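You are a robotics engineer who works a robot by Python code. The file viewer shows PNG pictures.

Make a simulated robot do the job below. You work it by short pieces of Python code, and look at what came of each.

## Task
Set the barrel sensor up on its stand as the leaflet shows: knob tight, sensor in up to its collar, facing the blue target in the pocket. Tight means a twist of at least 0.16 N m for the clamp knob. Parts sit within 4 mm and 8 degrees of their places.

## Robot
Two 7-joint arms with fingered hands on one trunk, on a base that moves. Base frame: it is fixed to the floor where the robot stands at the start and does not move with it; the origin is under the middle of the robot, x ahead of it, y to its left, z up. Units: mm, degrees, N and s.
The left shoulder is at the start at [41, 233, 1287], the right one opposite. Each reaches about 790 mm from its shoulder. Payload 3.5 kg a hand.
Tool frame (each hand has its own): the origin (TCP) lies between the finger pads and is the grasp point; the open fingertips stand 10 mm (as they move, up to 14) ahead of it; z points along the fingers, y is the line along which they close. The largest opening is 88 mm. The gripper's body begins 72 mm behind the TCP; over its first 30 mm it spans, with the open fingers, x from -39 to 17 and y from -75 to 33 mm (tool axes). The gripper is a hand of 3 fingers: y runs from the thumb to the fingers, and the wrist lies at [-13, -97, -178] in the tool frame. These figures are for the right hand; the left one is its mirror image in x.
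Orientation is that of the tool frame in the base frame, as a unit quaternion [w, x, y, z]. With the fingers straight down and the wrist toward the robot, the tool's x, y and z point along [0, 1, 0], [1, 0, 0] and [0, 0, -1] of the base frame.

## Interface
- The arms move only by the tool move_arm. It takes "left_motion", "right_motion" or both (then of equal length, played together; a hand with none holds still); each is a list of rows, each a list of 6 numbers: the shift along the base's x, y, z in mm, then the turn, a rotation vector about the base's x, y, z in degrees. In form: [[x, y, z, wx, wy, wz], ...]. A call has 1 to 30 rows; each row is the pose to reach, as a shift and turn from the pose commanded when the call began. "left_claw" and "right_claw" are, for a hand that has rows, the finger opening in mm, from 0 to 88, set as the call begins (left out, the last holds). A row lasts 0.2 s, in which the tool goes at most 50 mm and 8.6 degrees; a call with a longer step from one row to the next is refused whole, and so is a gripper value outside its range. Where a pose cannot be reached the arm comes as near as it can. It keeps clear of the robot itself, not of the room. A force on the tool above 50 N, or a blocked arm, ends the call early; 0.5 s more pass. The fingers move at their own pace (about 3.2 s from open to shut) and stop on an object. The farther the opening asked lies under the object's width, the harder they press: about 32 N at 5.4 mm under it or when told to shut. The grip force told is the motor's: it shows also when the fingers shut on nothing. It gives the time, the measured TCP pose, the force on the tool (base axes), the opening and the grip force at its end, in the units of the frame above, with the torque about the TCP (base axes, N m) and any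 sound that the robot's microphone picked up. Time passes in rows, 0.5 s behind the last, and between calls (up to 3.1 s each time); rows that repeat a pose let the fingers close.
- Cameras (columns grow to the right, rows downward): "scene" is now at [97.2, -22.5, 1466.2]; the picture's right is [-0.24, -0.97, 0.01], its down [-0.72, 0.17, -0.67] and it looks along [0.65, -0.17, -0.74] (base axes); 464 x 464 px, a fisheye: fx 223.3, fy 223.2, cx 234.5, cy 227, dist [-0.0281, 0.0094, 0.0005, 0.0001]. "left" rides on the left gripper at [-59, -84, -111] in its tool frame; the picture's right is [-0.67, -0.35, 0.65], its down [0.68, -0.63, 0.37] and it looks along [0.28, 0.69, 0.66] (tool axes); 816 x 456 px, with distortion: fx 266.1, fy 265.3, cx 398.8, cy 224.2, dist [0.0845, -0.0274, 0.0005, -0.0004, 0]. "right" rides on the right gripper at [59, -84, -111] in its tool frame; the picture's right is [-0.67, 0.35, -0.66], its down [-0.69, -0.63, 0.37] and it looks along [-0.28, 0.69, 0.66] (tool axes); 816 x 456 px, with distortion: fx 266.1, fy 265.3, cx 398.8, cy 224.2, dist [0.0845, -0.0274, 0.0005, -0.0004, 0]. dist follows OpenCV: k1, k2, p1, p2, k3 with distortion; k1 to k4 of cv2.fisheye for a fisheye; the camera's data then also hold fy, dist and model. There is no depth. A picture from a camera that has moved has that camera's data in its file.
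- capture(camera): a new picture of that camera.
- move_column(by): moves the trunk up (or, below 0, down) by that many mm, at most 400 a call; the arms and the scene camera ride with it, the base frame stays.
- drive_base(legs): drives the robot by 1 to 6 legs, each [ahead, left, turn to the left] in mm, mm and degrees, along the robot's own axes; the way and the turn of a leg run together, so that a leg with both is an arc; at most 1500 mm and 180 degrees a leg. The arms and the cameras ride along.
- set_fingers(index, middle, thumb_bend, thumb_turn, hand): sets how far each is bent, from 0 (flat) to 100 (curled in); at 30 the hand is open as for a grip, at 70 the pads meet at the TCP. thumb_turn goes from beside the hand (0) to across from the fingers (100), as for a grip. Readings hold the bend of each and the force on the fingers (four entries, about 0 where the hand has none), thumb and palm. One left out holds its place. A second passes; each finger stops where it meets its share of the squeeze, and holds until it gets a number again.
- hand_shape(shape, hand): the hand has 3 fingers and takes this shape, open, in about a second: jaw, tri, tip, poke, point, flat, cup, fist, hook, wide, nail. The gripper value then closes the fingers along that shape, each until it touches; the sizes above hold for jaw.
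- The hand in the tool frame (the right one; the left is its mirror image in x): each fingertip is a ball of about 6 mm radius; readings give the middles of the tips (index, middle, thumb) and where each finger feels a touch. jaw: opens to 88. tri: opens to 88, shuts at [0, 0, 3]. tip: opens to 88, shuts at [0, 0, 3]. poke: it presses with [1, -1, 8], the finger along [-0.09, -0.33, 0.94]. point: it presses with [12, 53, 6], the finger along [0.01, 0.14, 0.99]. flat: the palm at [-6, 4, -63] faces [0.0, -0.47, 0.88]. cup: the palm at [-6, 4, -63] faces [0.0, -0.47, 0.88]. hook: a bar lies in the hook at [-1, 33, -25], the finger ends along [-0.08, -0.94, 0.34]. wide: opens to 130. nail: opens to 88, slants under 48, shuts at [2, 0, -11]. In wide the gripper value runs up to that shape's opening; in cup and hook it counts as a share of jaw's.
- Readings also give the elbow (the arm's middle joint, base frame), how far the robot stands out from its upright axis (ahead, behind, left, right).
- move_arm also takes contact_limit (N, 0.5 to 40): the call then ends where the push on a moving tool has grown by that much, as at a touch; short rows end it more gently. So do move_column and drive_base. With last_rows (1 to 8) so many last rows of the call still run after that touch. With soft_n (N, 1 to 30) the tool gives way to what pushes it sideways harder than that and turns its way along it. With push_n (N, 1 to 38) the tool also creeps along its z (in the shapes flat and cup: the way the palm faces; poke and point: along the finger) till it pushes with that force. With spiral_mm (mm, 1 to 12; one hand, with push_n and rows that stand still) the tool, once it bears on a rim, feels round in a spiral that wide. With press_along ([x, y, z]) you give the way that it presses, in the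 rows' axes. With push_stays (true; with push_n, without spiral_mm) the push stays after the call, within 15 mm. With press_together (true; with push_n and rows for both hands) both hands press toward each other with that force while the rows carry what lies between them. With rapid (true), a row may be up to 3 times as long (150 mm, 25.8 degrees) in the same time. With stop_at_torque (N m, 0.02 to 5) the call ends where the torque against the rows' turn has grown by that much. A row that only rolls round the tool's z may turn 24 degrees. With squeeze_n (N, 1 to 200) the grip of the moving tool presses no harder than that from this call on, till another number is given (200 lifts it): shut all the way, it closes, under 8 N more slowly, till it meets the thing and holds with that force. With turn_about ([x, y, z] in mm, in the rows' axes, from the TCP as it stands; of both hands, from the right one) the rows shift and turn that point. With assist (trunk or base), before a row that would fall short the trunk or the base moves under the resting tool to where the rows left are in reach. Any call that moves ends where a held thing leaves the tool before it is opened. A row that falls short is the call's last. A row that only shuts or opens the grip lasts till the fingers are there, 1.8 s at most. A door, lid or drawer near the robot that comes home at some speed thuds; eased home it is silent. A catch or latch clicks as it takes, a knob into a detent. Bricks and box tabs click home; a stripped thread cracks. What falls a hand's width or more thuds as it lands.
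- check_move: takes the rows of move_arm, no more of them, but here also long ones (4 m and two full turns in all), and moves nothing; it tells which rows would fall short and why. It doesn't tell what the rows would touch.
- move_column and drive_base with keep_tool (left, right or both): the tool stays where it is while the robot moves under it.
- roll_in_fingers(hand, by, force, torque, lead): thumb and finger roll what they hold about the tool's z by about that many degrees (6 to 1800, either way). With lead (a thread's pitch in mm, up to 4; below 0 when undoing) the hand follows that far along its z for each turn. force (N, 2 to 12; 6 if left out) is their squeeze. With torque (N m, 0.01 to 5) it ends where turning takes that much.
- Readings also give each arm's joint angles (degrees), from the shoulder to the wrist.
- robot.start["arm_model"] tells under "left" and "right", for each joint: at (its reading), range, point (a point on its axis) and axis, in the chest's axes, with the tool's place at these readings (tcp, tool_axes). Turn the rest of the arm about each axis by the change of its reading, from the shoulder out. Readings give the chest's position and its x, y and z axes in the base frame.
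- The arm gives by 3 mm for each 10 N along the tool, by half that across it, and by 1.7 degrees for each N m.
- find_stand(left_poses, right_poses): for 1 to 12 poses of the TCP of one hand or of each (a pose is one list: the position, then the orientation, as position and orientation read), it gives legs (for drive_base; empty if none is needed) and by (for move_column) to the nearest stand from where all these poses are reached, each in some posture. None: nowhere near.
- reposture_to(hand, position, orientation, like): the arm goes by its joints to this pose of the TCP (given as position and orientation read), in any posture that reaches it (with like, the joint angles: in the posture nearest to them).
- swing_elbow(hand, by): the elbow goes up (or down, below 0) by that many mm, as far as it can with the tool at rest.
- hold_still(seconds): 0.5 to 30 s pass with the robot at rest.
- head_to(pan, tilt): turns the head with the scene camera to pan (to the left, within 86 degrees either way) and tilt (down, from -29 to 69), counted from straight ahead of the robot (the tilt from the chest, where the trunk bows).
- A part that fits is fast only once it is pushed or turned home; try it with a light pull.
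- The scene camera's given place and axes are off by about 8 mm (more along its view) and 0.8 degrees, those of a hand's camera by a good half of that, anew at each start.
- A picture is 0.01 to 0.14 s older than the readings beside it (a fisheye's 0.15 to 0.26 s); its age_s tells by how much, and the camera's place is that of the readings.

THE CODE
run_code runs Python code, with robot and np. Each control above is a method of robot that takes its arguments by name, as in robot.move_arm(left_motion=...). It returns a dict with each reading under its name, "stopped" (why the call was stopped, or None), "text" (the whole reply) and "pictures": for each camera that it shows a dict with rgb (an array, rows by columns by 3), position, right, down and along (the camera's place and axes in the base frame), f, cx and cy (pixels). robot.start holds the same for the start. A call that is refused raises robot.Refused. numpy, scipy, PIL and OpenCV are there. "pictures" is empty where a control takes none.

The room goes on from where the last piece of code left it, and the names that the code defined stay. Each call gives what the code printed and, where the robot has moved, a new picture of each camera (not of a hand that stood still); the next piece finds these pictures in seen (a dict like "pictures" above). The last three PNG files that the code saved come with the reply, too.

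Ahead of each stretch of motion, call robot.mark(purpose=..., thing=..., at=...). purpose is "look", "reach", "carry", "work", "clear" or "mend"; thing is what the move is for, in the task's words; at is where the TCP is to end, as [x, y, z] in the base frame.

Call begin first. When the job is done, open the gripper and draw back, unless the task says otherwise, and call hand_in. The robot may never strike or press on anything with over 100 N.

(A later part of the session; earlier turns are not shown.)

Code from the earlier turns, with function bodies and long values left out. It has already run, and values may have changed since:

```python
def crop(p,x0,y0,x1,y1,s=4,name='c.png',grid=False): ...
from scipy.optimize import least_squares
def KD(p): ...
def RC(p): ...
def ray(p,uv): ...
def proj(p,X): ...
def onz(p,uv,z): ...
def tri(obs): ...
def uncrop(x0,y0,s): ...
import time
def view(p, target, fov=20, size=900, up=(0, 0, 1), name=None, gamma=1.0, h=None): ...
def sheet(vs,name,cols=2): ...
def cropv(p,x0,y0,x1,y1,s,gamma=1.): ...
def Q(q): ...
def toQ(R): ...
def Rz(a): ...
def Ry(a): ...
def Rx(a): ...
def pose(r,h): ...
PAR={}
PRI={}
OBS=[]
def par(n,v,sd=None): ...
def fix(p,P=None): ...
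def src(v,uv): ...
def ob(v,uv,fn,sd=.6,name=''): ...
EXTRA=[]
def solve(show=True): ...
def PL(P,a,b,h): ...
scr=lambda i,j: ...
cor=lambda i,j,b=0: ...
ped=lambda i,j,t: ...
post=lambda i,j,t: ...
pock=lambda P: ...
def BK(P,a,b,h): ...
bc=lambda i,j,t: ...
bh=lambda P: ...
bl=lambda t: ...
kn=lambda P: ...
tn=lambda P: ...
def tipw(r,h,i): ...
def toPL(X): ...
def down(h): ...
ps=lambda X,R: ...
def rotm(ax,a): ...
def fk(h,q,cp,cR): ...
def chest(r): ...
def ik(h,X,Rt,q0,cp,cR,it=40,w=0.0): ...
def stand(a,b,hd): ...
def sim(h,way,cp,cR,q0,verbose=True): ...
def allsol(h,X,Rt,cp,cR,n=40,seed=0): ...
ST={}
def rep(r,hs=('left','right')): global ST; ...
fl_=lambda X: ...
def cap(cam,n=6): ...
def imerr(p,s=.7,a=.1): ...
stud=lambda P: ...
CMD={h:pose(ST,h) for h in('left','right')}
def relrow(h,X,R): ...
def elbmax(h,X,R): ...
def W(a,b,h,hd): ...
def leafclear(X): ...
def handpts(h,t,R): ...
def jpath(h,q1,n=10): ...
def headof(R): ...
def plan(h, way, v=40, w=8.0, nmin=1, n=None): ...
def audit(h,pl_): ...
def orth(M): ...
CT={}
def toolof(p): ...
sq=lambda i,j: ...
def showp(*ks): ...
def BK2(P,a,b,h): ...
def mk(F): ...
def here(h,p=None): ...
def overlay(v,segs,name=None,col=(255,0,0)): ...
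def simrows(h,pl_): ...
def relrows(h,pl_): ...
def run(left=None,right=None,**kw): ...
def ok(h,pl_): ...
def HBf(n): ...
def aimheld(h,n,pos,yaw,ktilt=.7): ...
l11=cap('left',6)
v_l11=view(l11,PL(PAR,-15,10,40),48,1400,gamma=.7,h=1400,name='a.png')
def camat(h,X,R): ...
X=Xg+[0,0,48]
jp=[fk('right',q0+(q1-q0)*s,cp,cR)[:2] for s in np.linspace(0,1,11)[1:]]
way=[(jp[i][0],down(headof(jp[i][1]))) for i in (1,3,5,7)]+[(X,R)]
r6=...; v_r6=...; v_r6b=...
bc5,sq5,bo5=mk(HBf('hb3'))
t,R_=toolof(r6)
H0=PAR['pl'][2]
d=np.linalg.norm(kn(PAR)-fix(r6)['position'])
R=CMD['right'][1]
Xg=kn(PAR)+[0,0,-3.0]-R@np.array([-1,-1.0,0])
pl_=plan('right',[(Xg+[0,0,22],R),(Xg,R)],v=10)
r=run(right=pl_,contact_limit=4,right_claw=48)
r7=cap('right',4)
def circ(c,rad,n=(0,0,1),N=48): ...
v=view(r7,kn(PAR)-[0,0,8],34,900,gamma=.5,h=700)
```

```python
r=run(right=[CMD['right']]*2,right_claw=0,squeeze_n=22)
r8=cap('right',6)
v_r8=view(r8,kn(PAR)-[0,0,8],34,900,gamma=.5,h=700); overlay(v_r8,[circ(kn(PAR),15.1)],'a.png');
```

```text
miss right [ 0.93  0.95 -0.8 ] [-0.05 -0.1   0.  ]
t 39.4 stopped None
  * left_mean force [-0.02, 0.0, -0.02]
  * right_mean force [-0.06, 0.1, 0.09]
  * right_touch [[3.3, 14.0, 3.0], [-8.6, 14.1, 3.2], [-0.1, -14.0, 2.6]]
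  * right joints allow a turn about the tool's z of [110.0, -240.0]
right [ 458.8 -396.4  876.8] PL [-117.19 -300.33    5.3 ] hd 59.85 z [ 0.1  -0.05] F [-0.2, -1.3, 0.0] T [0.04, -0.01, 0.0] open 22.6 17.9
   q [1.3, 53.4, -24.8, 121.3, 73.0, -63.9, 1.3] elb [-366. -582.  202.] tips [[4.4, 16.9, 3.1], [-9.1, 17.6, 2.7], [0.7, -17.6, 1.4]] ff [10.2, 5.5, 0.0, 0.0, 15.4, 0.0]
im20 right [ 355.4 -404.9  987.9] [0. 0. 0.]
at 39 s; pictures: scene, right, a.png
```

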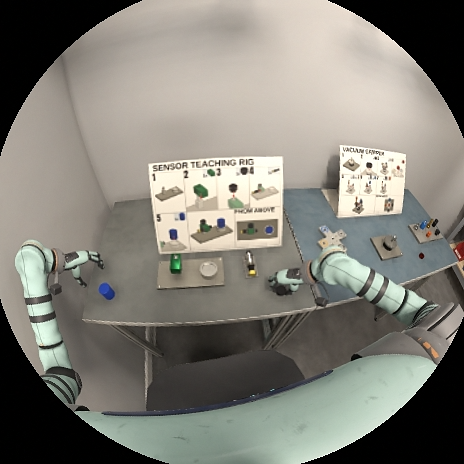

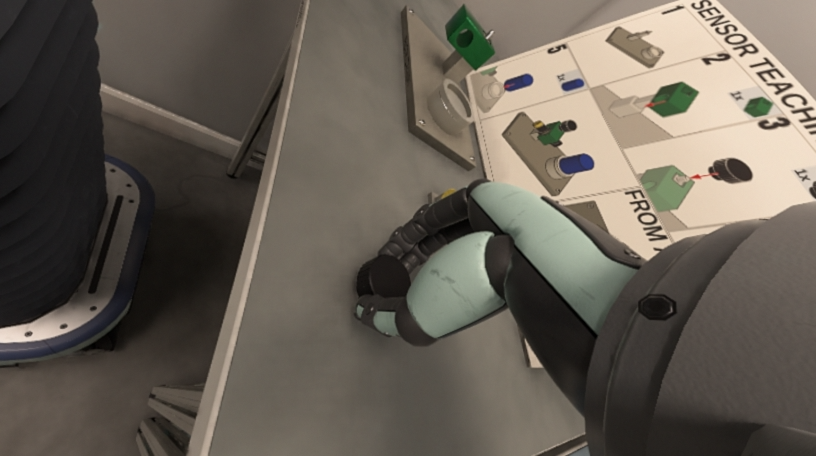

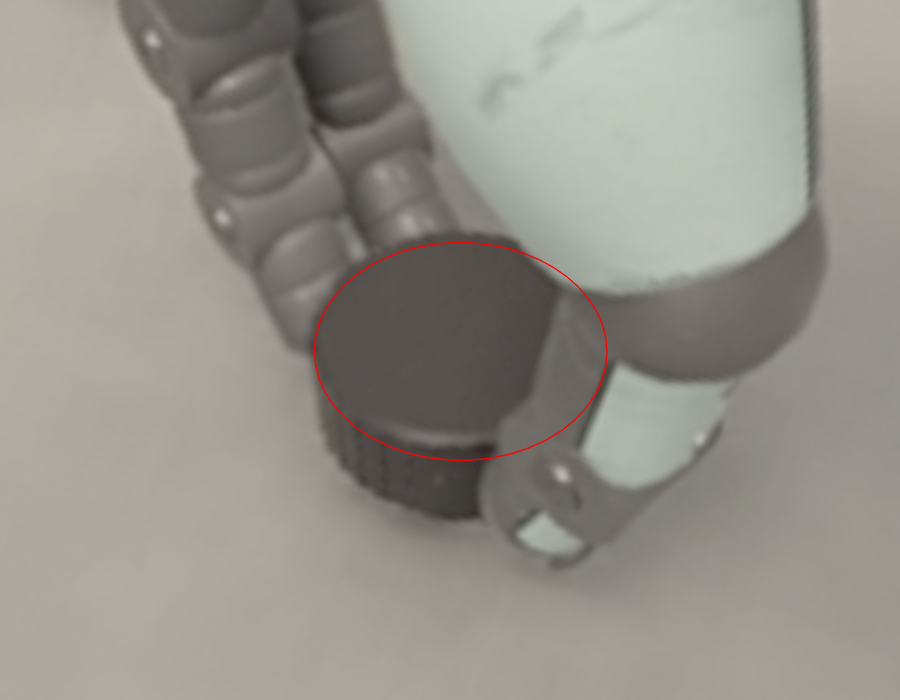

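```python
t,R=CMD['right']
KT=np.array([-2,.5,0])
def KW(h,hd,off=(0,0)):
    X,R=W(off[0],off[1],h,hd); return X-R@KT,R
pl_=plan('right',[(t+[0,0,30],R),W(-90,-220,85,75),W(-30,-60,112,115),KW(98,130)],v=30); audit('right',pl_)
if ok('right',pl_+[KW(80,130),KW(78,50),KW(73,-30),KW(73,50),KW(73,130)]):
    robot.mark(purpose='carry',thing='clamp knob',at=fl_(KW(82,130)[0]))
    r=run(right=pl_+pl_[-1:])
    r9=cap('right',8);l13=cap('left',8); print(toPL(toolof(r9)[0]))
    v_r9=view(r9,PL(PAR,-15,0,60),46,1400,gamma=.6,h=1200,name='a.png')
    v_l13=view(l13,PL(PAR,-15,10,55),26,1200,gamma=.6,h=1200,name='b.png')
```

```text
14 rows; leaf 71.0 elbmax 
miss right [ 1.75 -4.   -0.9 ] [ 0.36 -0.05  0.08]
t 43.5 stopped None
  * right_touch [[4.6, 13.6, 3.1], [-7.2, 13.5, 2.4], [1.1, -15.2, 2.6]]
  * right joints allow a turn about the tool's z of [160.0, -10.0]
right [ 672.8 -160.4  968.6] PL [ 1.81 -4.82 97.1 ] hd 130.08 z [0.05 0.36] F [-0.5, -1.3, 0.2] T [-0.01, 0.0, -0.01] open 21.1 21.9
   q [68.7, 6.8, -44.3, 44.3, 119.9, -103.9, -50.3] elb [-139. -270.  290.] tips [[6.0, 17.0, 3.3], [-8.8, 17.5, 2.7], [2.2, -18.8, 2.1]] ff [14.0, 6.1, 0.1, 0.0, 19.5, 0.1]
im21 right [ 646.6 -257.3 1079.5] [0. 0. 0.]
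im22 left [ 577.5  136.3 1092.5] [0. 0. 0.]
[ 1.87 -2.12 97.43]
at 44 s; pictures: scene, right, a.png, b.png
```

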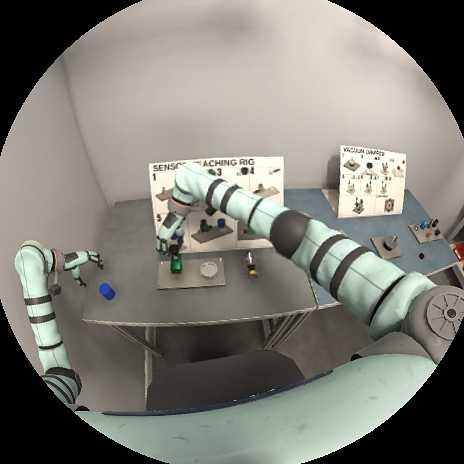

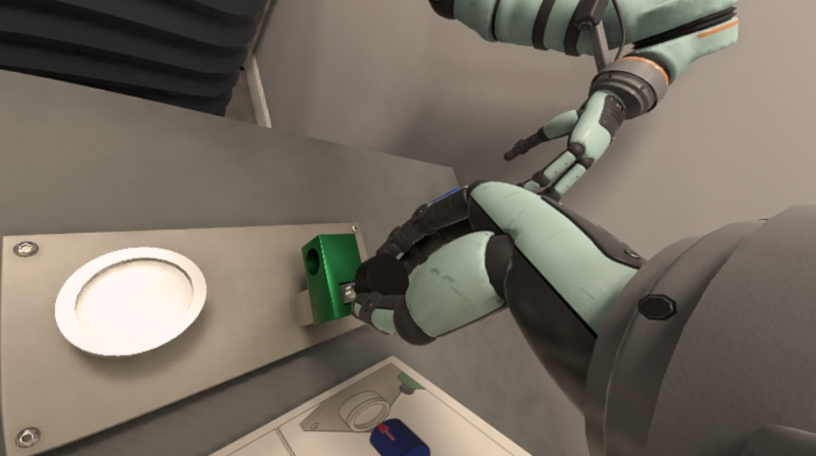

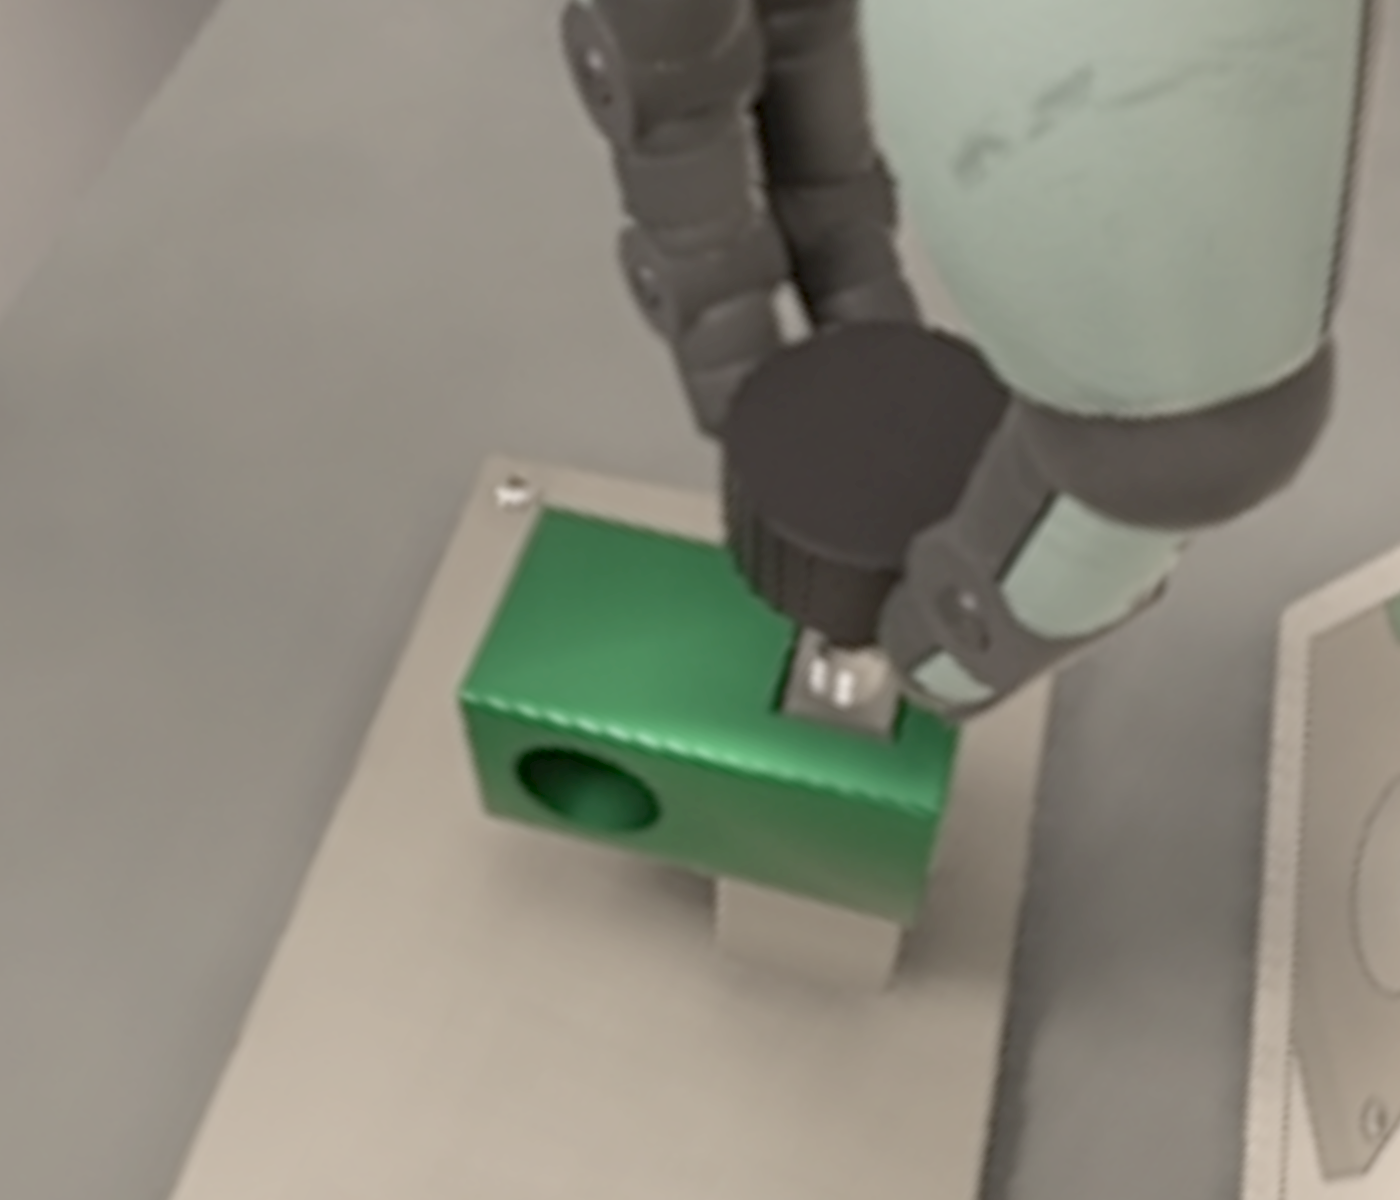

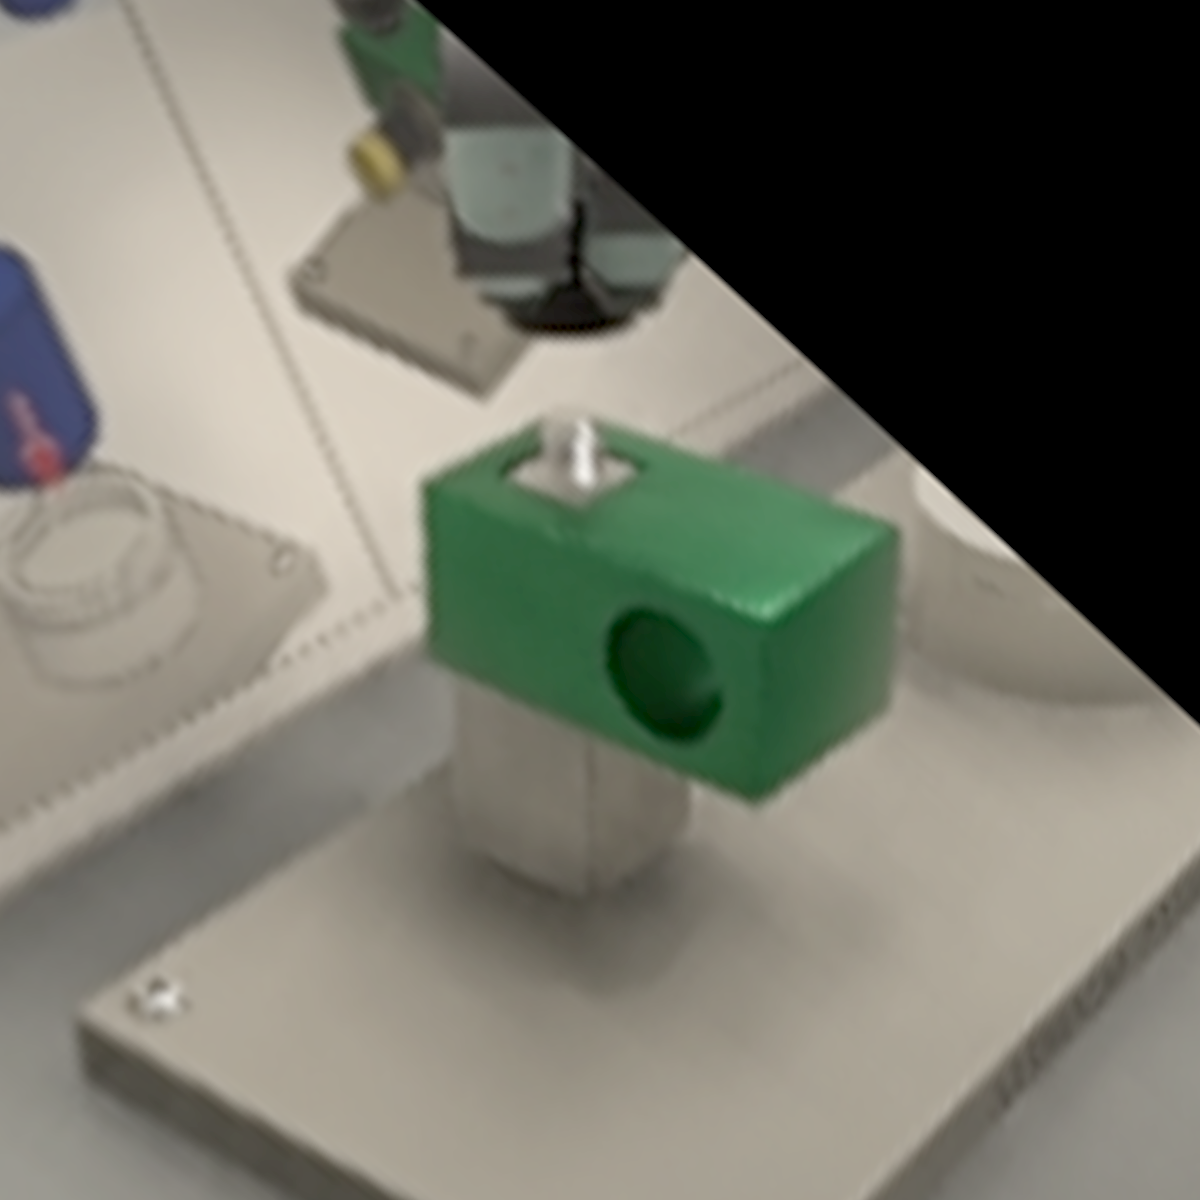

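```python
def lsolve(keys,obs,extra=(),show=True):
    idx=np.cumsum([0]+[len(PAR[k]) for k in keys])
    def un(x): return {k:x[idx[i]:idx[i+1]] for i,k in enumerate(keys)}
    def res(x):
        P=dict(PAR);P.update(un(x)); cache={}; r=[]
        for p,u,fn,sd,n in obs:
            if id(p) not in cache: cache[id(p)]=fix(p,P)
            r.append((proj(cache[id(p)],fn(P))-u)/sd)
        for f in extra: r.append(np.atleast_1d(f(P)))
        for k in keys: r.append((P[k]-PRI[k][0])/PRI[k][1])
        return np.concatenate(r)
    s=least_squares(res,np.concatenate([PAR[k] for k in keys]),loss='soft_l1',f_scale=1.5)
    PAR.update(un(s.x)); sd=un(np.sqrt(np.diag(np.linalg.inv(s.jac.T@s.jac))))
    if show:
        print('cost %.1f n %d'%(s.cost,len(s.fun)))
        for k in keys: print(' ',k,PAR[k],'+-',sd[k])
from scipy.ndimage import map_coordinates,gaussian_filter1d
def snap(v,pts,c,rng=10):
    # move rough rim points (virtual view) to the strongest edge along the line from c, measured in the raw picture
    out=[];im=v['src']['rgb'].astype(float)
    for p in pts:
        p=np.array(p,float);n=p-np.array(c,float);n/=np.linalg.norm(n);s=np.arange(-rng-6,rng+6.1,.5);tv=np.array([-n[1],n[0]]);prof=0
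        for o in(-6,-3,0,3,6):
            u=src(v,p+s[:,None]*n+o*tv)[1]; prof=prof+np.array([map_coordinates(im[...,k],[u[:,1],u[:,0]],order=1) for k in range(3)])
        g=np.linalg.norm(gaussian_filter1d(prof,5,axis=1,order=1),axis=0);g[np.abs(s)>rng]=0;out.append(p+s[g.argmax()]*n)
    return np.array(out)
def oncirc(v,pts,fn,sd=.2):
    p,u=src(v,pts); dc=np.atleast_2d(ray(p,u))@np.linalg.inv(RC(p)).T
    def f(P):
        q=fix(p,P);c,n,rad=fn(P);d=dc@RC(q).T;X=q['position']+d*(((c-q['position'])@n)/(d@n))[:,None]
        return (np.linalg.norm(X-c,axis=1)-rad)/sd
    return f
n0=len(OBS);imerr(r9,1.5,.2);imerr(l13,1.5,.2);imerr(r7,.7,.15)
v_r9b=view(r9,PL(PAR,-22,-110,0),36,1000,h=800,up=Rz(H0)[:,1],name='b.png')
v=v_r9
for uv,f in [((514,491),scr(1,2)),((490,454),cor(1,2)),((546,506),bc5(1,-1,1)),((457,697),bc5(1,1,1)),((485,813),bc5(1,1,0)),((941,815),bc5(-1,1,1)),((916,928),bc5(-1,1,0)),((588,790),bo5(1)),((772,713),sq5(1,1)),((896,742),sq5(-1,1)),((891,989),ped(1,-1,0)),((716,947),ped(-1,-1,0))]: ob(v,uv,f,.4)
ob(r9,(25,248.5),scr(1,3),1);ob(r9,(27,437),scr(0,3),1)
v=v_l13
for uv,f in [((157,998),scr(0,2)),((76,1016),cor(0,2)),((421,485),bc5(-1,-1,1)),((429,656),bc5(-1,-1,0)),((764,625),bc5(1,-1,1)),((757,807),bc5(1,-1,0)),((902,533),bc5(1,1,1)),((891,705),bc5(1,1,0)),((665,676),bo5(-1)),((587,897),ped(-1,1,0)),((572,421),stud),((496,470),sq5(-1,-1)),((653,463),sq5(1,1))]: ob(v,uv,f,.4)
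par('kd',[14.9,12.3,7.5],[.3,.7,1.5]) # radius, head height, hub radius
par('hk',[0,0,100,0,0],[20,20,20,4,4])
def KC(n,d,ri):
    def f(P):
        e=P[n];ax=Rz(P['pl'][2])@Rx(e[3])@Ry(e[4])@np.array([0,0,1.]);dd=[0,P['kd'][1],P['knob'][2]][d]
        return PL(P,*e[:3])-dd*ax,ax,P['kd'][ri]
    return f
top=snap(v_r9,[(726,440),(733,400),(752,372),(780,347),(805,335),(830,326),(880,320),(930,327),(955,339),(980,358),(755,508),(775,529),(800,546),(825,557),(850,563),(890,566)],(872,443),7)
bot=snap(v_r9,[(742,570),(755,587),(770,601),(785,612)],(872,500),7)
hub=snap(v_r9,[(835,643),(850,647),(868,647)],(862,570),6)
hubl=snap(v_l13,[(525,329),(545,335),(572,338),(600,334),(620,327)],(572,200),8)
v_r7=view(r7,kn(PAR)-[0,0,8],34,900,gamma=.5,h=700)
t7=snap(v_r7,[(323,340),(345,294),(390,260),(462,246),(530,259),(365,430),(410,453),(462,461),(520,452),(570,424)],(462,353),6)
b7=snap(v_r7,[(350,487),(400,522),(462,535),(520,524),(560,500)],(462,420),6)
EK=[oncirc(v_r9,top,KC('hk',0,0)),oncirc(v_r9,bot,KC('hk',1,0)),oncirc(v_r9,hub,KC('hk',2,2),.4),oncirc(v_l13,hubl,KC('hk',2,2),.8),
    oncirc(v_r7,t7,lambda P:(kn(P),np.array([0,0,1.]),P['kd'][0])),oncirc(v_r7,b7,lambda P:(kn(P)-[0,0,P['kd'][1]],np.array([0,0,1.]),P['kd'][0])),
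    lambda P:(proj(fix(v_l13,P),KC('hk',2,2)(P)[0])[0]-572)/3]
lsolve([r9['id'],l13['id'],r7['id'],'hk','kd','hb3'],OBS[n0:],EK)
print('hub',toPL(KC('hk',2,2)(PAR)[0]))
segs=[circ(KC('hk',d,i)(PAR)[0],PAR['kd'][i],KC('hk',d,i)(PAR)[1]) for d,i in[(0,0),(1,0),(2,2)]]+[circ(stud(PAR),3.3)]
sheet([overlay(v_r9,segs)[250:850,550:1150],overlay(v_l13,segs)[50:650,280:880]],'a.png')
```

```text
cost 51.2 n 130
  im21 [-1.26 -1.07 -0.61  0.19  0.13 -0.24] +- [0.69 0.75 0.59 0.19 0.18 0.12]
  im22 [-0.53  0.16  0.81  0.05 -0.02 -0.09] +- [0.94 0.95 1.   0.16 0.16 0.16]
  im19 [ 0.56  0.4   0.    0.04 -0.    0.03] +- [0.52 0.38 0.54 0.14 0.13 0.14]
  hk [  1.07  -2.58 100.03   1.09  -0.97] +- [0.38 0.43 0.39 0.61 0.84]
  kd [14.99 12.08 10.78] +- [0.1  0.23 0.28]
  hb3 [  0.79  -1.17  30.8   -0.76  -0.61 177.4 ] +- [0.24 0.33 0.38 0.4  0.29 0.25]
hub [ 1.4  -2.21 80.49]
at 44 s; pictures: b.png, a.png
```

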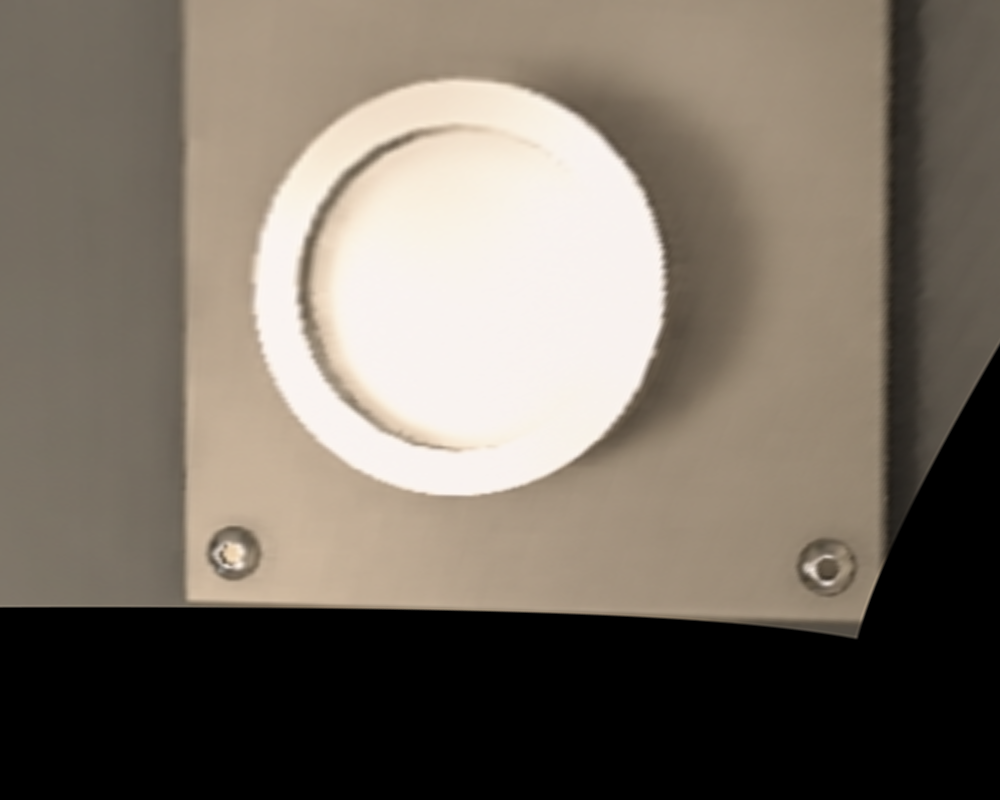

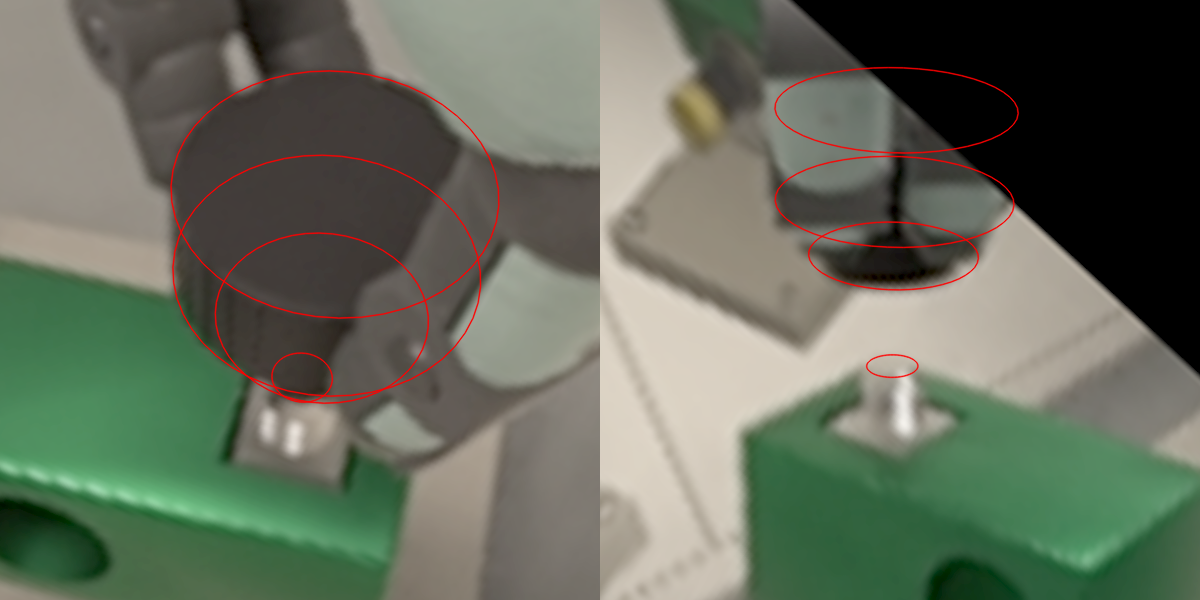

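```python
v=v_r9b;ob(v,(234,552),scr(1,3),.5);ob(v,(827,567),scr(0,3),.5);ob(v,(459,287),pock,.5)
PRI['hb3']=(np.array([0,0,30,0,0,180.]),np.array([.3,.3,5,.5,.5,5]));PRI['kd']=(np.array([14.9,12.3,7.7]),np.array([.3,.7,.4]))
EXTRA+= [EK[0],EK[1],EK[3],EK[4],EK[5],EK[6]]
t0=time.time();solve(False);print(time.time()-t0)
showp('left','right','zt','pl','pt','hb3','bd','knob','stud','bore','pock','hk','kd',r9['id'],l13['id'])
H0=PAR['pl'][2];zt=PAR['zt'][0]
print('hub',toPL(KC('hk',2,2)(PAR)[0]))
for i,(p,u,fn,s_,n) in enumerate(OBS[n0:]): print(p['id'],(proj(fix(p),fn(PAR))-u).round(1),end=';')
```

```text
24.83337950706482
left [ 2.01  0.84 10.14 -0.07  0.17  0.17]
right [ 4.2  -2.99 -3.2   0.24  0.04 -0.06]
zt [861.09]
pl [ 672.83 -155.2   -20.27]
pt [10.46]
hb3 [  0.33  -0.41  30.9   -0.12  -0.46 177.75]
bd [13.37 41.88 14.76 26.83]
knob [ 457.68 -398.74   19.71]
stud [65.66]
bore [27.18 13.12]
pock [-27.17 -95.2   23.38]
hk [ 0.43 -1.3  99.24  1.63 -0.74]
kd [14.98 12.24  7.76]
im21 [-1.22 -0.59 -0.18  0.06  0.07 -0.15]
im22 [-0.62  0.18  1.    0.08  0.02 -0.03]
hub [ 0.68 -0.74 79.55]
im21 [0.9 0.6];im21 [ 0.6 -0.1];im21 [ 0.2 -0.5];im21 [-0.  0.];im21 [-0.2 -0. ];im21 [-0.  -0.2];im21 [ 0.6 -0.3];im21 [0.2 0. ];im21 [-0.2 -0.1];im21 [-0.1  0.6];im21 [-1.2 -0.1];im21 [-1.2  1.6];im21 [0.4 0.3];im21 [0.7 0.2];im22 [ 0.2 -0.3];im22 [-0.3 -0.5];im22 [-0.3 -0.5];im22 [-0.2  0.3];im22 [-0.1 -0.6];im22 [0.  0.1];im22 [-0.1 -0.8];im22 [0.1 0.4];im22 [0.1 0.1];im22 [0.8 0.5];im22 [-0.3 -0.4];im22 [0.2 0.7];im22 [0.1 0.8];im21 [-0.6  0. ];im21 [ 0.4 -0.1];im21 [-0.  -0.5];
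at 44 s; pictures: none, as the robot has not moved
```

```python
def aimknob(n,z,k=.6,off=(0,0)):
    e=PAR[n];X=KC(n,2,2)(PAR)[0];M=Rz(H0)@(Rx(e[3]*k)@Ry(e[4]*k)).T@Rz(-H0);t,R=CMD['right'];return PL(PAR,off[0],off[1],z)+M@(t-X),M@R
pl_=[aimknob('hk',z,off=(.15,-.15)) for z in (76,72,69,67.5,66.5,65.5,64.5,63.5,62.5,61.5,60.5,59.5,58.5,57.5)]
print(toPL(CMD['right'][0]),toPL(pl_[5][0]))
r=run(right=pl_,contact_limit=3)
r10=cap('right',6);l14=cap('left',6); print(toPL(toolof(r10)[0]))
v_r10=view(r10,PL(PAR,-15,0,55),46,1400,gamma=.6,h=1200,name='a.png')
v_l14=view(l14,PL(PAR,-15,10,55),26,1200,gamma=.6,h=1200,name='b.png')
```

```text
[-1.25 -1.74 97.95] [-1.64 -0.84 83.94]
aim right [-1.64 -0.84 75.94]
t 46.3 stopped stopped in row 11 (right hand): the force on the tool changed by as much as was asked; the commanded pose now lies on the row's line, as far along as the tool got
  * right_touch [[3.1, 13.7, 2.9], [-8.0, 13.8, 3.1], [1.2, -14.5, 2.1]]
  * right joints allow a turn about the tool's z of [160.0, -10.0]
  * stopped in row 11 (right hand) the force on the tool changed by as much as was asked; the commanded pose now lies on the row's line, as far along as the tool got
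right [ 671.3 -155.3  951.6] PL [-1.4  -0.62 80.05] hd 130.19 z [-0.49 -0.55] F [-0.9, -1.8, 0.5] T [0.04, 0.01, 0.0] open 21.2 21.9
   q [68.6, 4.9, -44.7, 40.6, 118.4, -102.9, -52.5] elb [-142. -259.  288.] tips [[4.4, 17.2, 2.1], [-8.8, 17.5, 2.7], [0.9, -18.2, 2.2]] ff [14.7, 7.9, 0.1, 0.0, 21.9, 0.1]
im23 right [ 646.2 -253.8 1065.2] [0. 0. 0.]
im24 left [ 577.4  136.2 1092.5] [0. 0. 0.]
[-0.13 -0.87 81.45]
at 46 s; pictures: scene, right, a.png, b.png
```

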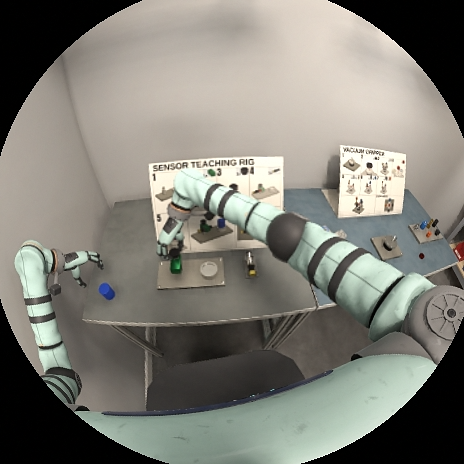

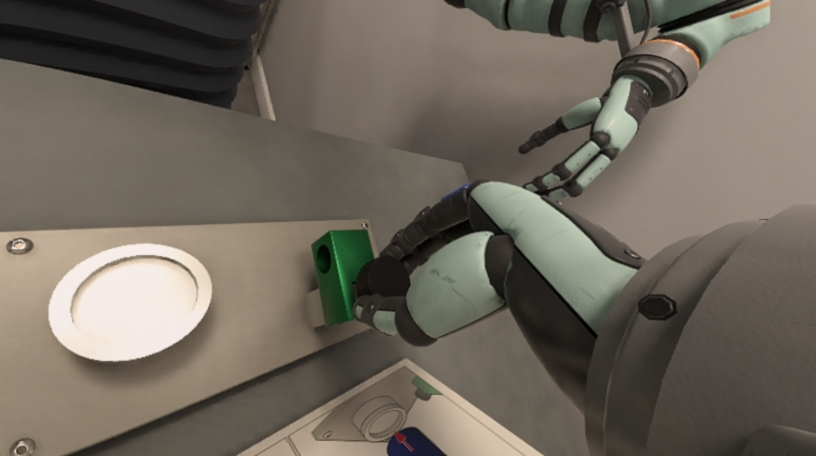

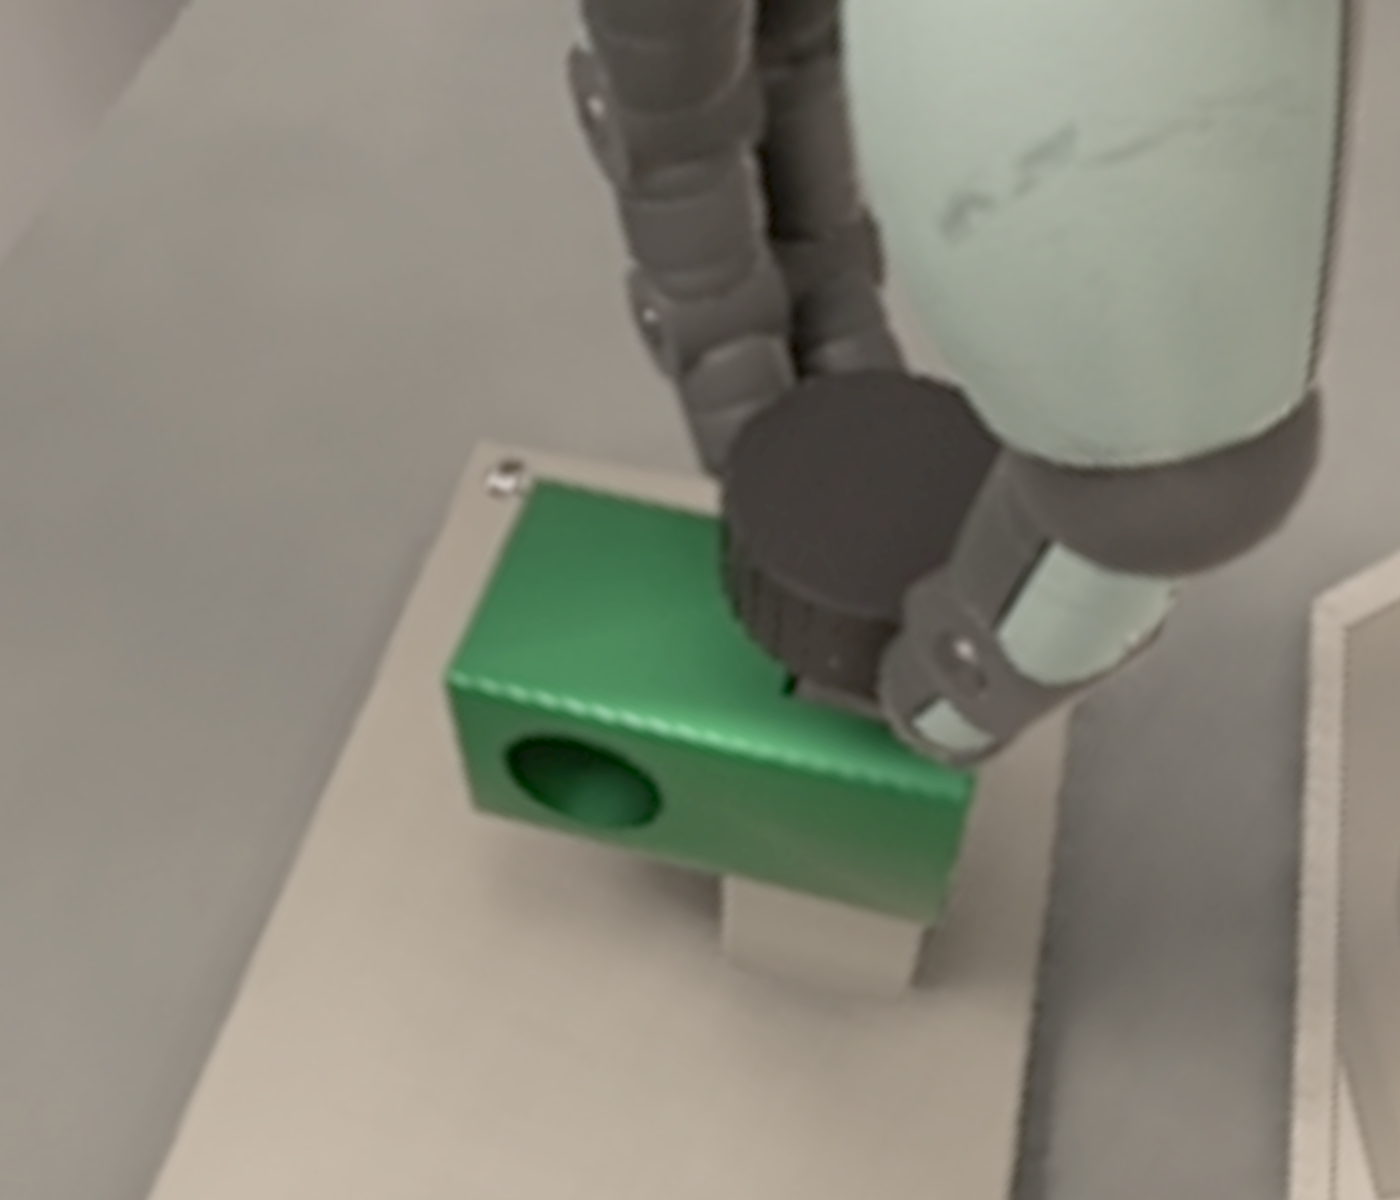

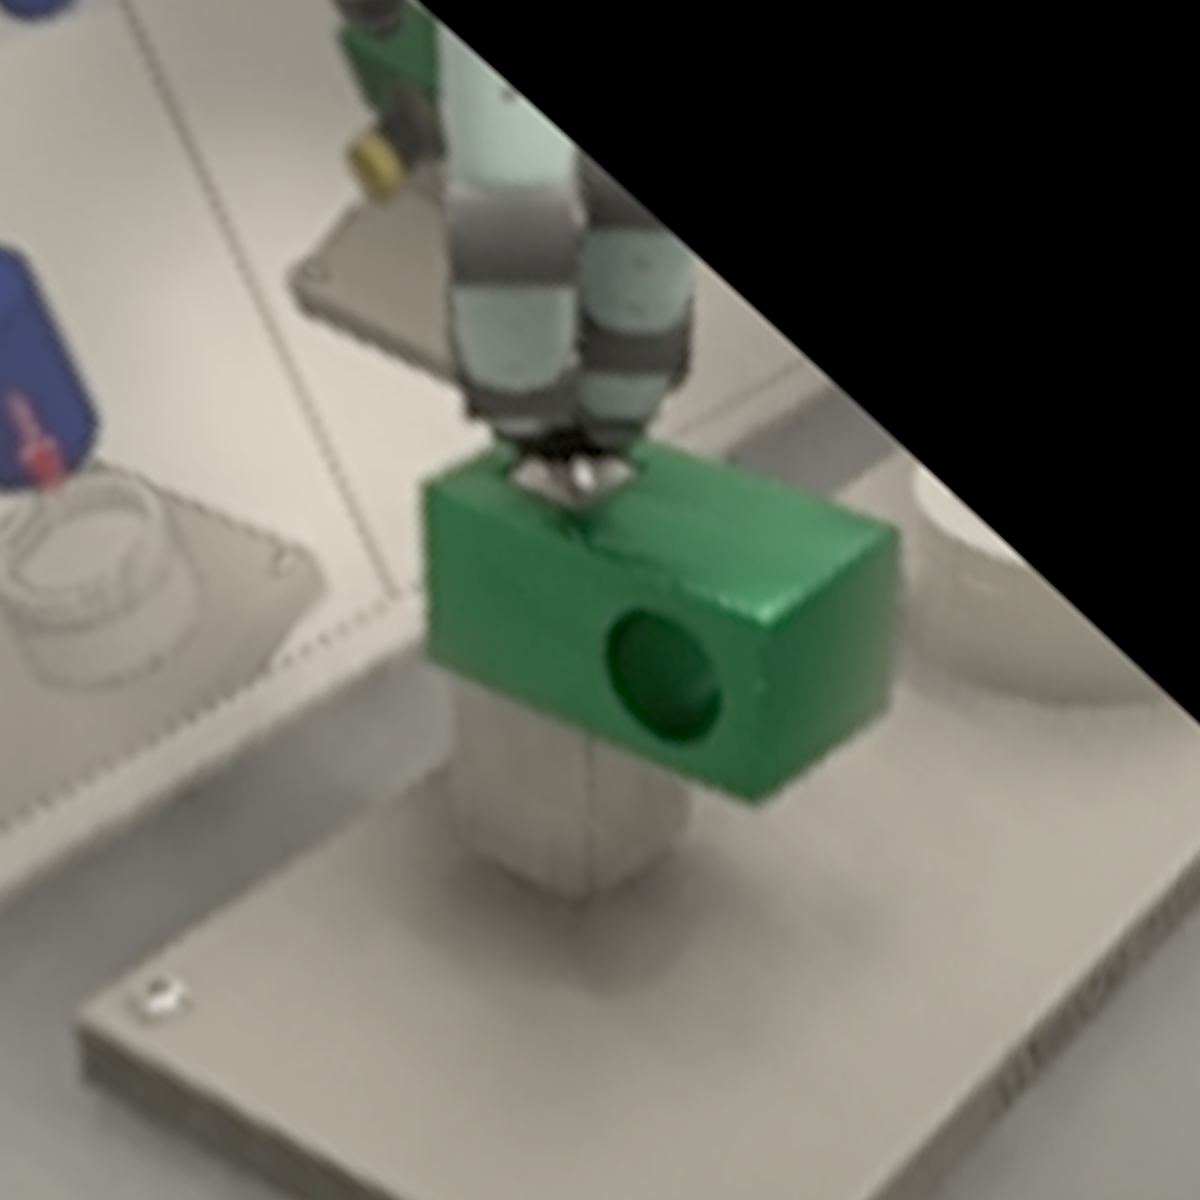

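```python
robot.mark(purpose='work',thing='clamp knob',at=fl_(PL(PAR,0,0,76)))
KT=np.array([-1.6,-.3,0])
def ramp(total,step):
    N=int(np.ceil(abs(total)/step+1.4)); wt=np.ones(N); wt[0]=wt[-1]=.45
    if N>3: wt[1]=wt[-2]=.85
    return np.cumsum(wt)/wt.sum()*total
def turn(angs,**kw):
    R=pose(ST,'right')[1]
    r=robot.move_arm(right_motion=[[0,0,0,0,0,float(a)] for a in angs],turn_about=fl_(R@KT),**kw); rep(r,['right']); CMD['right']=pose(r,'right'); return r
r=turn(ramp(-160,8),push_n=3,stop_at_torque=.15)
def lookknob(name='a.png'):
    a=cap('right',4);b=cap('left',4); print(toPL(toolof(a)[0]))
    va=view(a,PL(PAR,-5,0,65),32,700,gamma=.6);vb=view(b,PL(PAR,-5,0,60),15.3,700,gamma=.6);sheet([va,vb],name);return va,vb
vv=lookknob()
```

```text
t 51.1 stopped None
  * right_touch [[3.3, 13.9, 2.8], [-8.3, 13.5, 3.4], [1.4, -14.9, 2.4]]
  * right joints allow a turn about the tool's z of [0.0, -170.0]
right [ 674.9 -152.7  952.9] PL [ 1.08  3.06 81.35] hd -30.10 z [0.31 0.84] F [1.5, 0.7, 3.3] T [-0.05, -0.01, 0.01] open 21.6 22.6
   q [48.2, -14.1, -35.0, 68.4, 30.0, -132.4, 130.0] elb [-230. -206.  199.] tips [[4.4, 17.2, 2.1], [-8.8, 17.5, 2.7], [0.9, -18.2, 2.2]] ff [15.5, 7.6, 0.0, 0.0, 20.3, 0.0]
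im25 right [ 667.2  -53.  1062.7] [0. 0. 0.]
im26 left [ 577.9  136.5 1092.2] [0. 0. 0.]
[ 2.43  2.66 78.63]
at 51 s; pictures: scene, right, a.png
```

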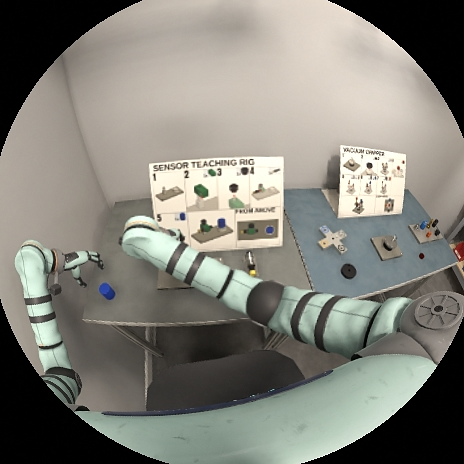

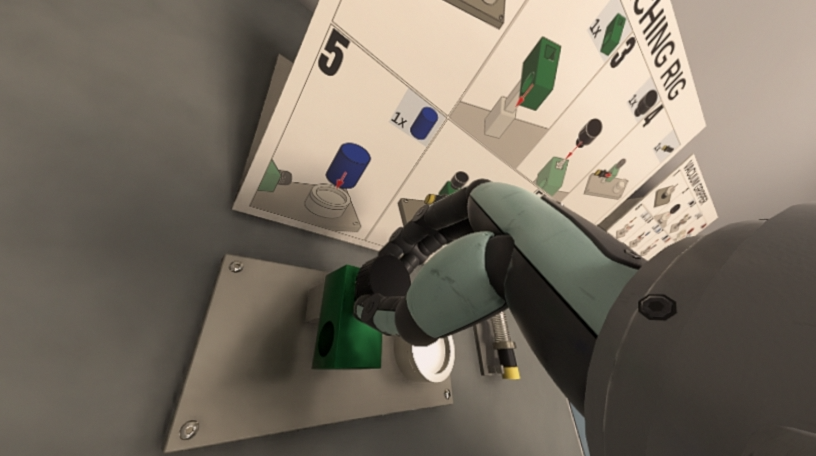

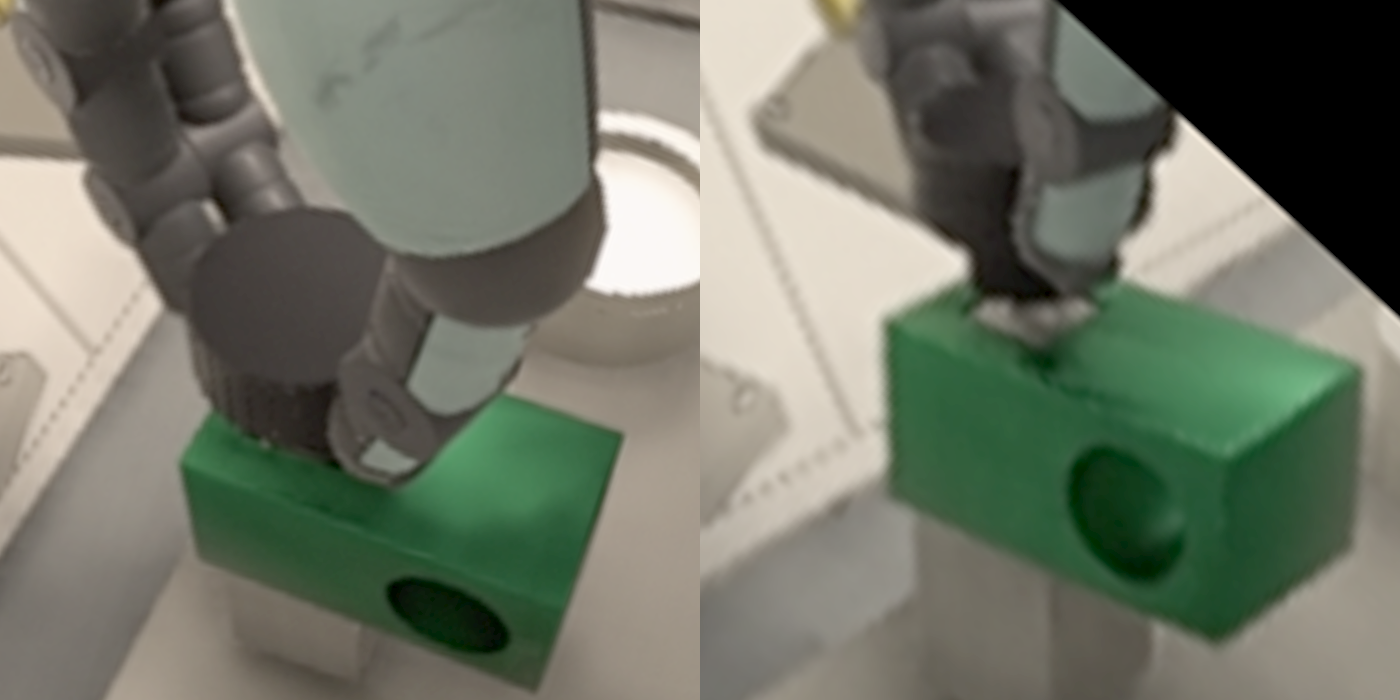

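```python
print(robot.check_move(right_motion=[[0,0,0,0,0,float(a)] for a in ramp(160,16)])['text'])
r=turn(np.r_[0,ramp(160,15)],right_claw=42)
vv=lookknob()
```

```text
every row is in reach
right fingertips at the last pose, as now bent (base frame): [[665.0, -138.0, 948.0], [677.0, -134.0, 948.0], [680.0, -170.0, 949.0]]
t 55.2 stopped None
  * right joints allow a turn about the tool's z of [180.0, -10.0]
right [ 670.6 -153.9  950.4] PL [-2.54  0.45 78.85] hd 130.19 z [-0.84 -0.5 ] F [0.3, 0.1, -0.1] T [-0.05, 0.02, -0.01] open 42.2 0.0
   q [70.5, 6.2, -51.6, 39.8, 124.1, -99.3, -54.8] elb [-139. -262.  296.] tips [[3.7, 27.4, 3.1], [-8.2, 26.3, 2.4], [0.1, -27.4, 2.7]] ff [0.0, 0.1, 0.0, 0.0, 0.0, 0.1]
im27 right [ 646.3 -253.4 1062.1] [0. 0. 0.]
im28 left [ 577.5  136.4 1092.4] [0. 0. 0.]
[-1.27 -0.37 78.53]
at 55 s; pictures: scene, right, a.png
```

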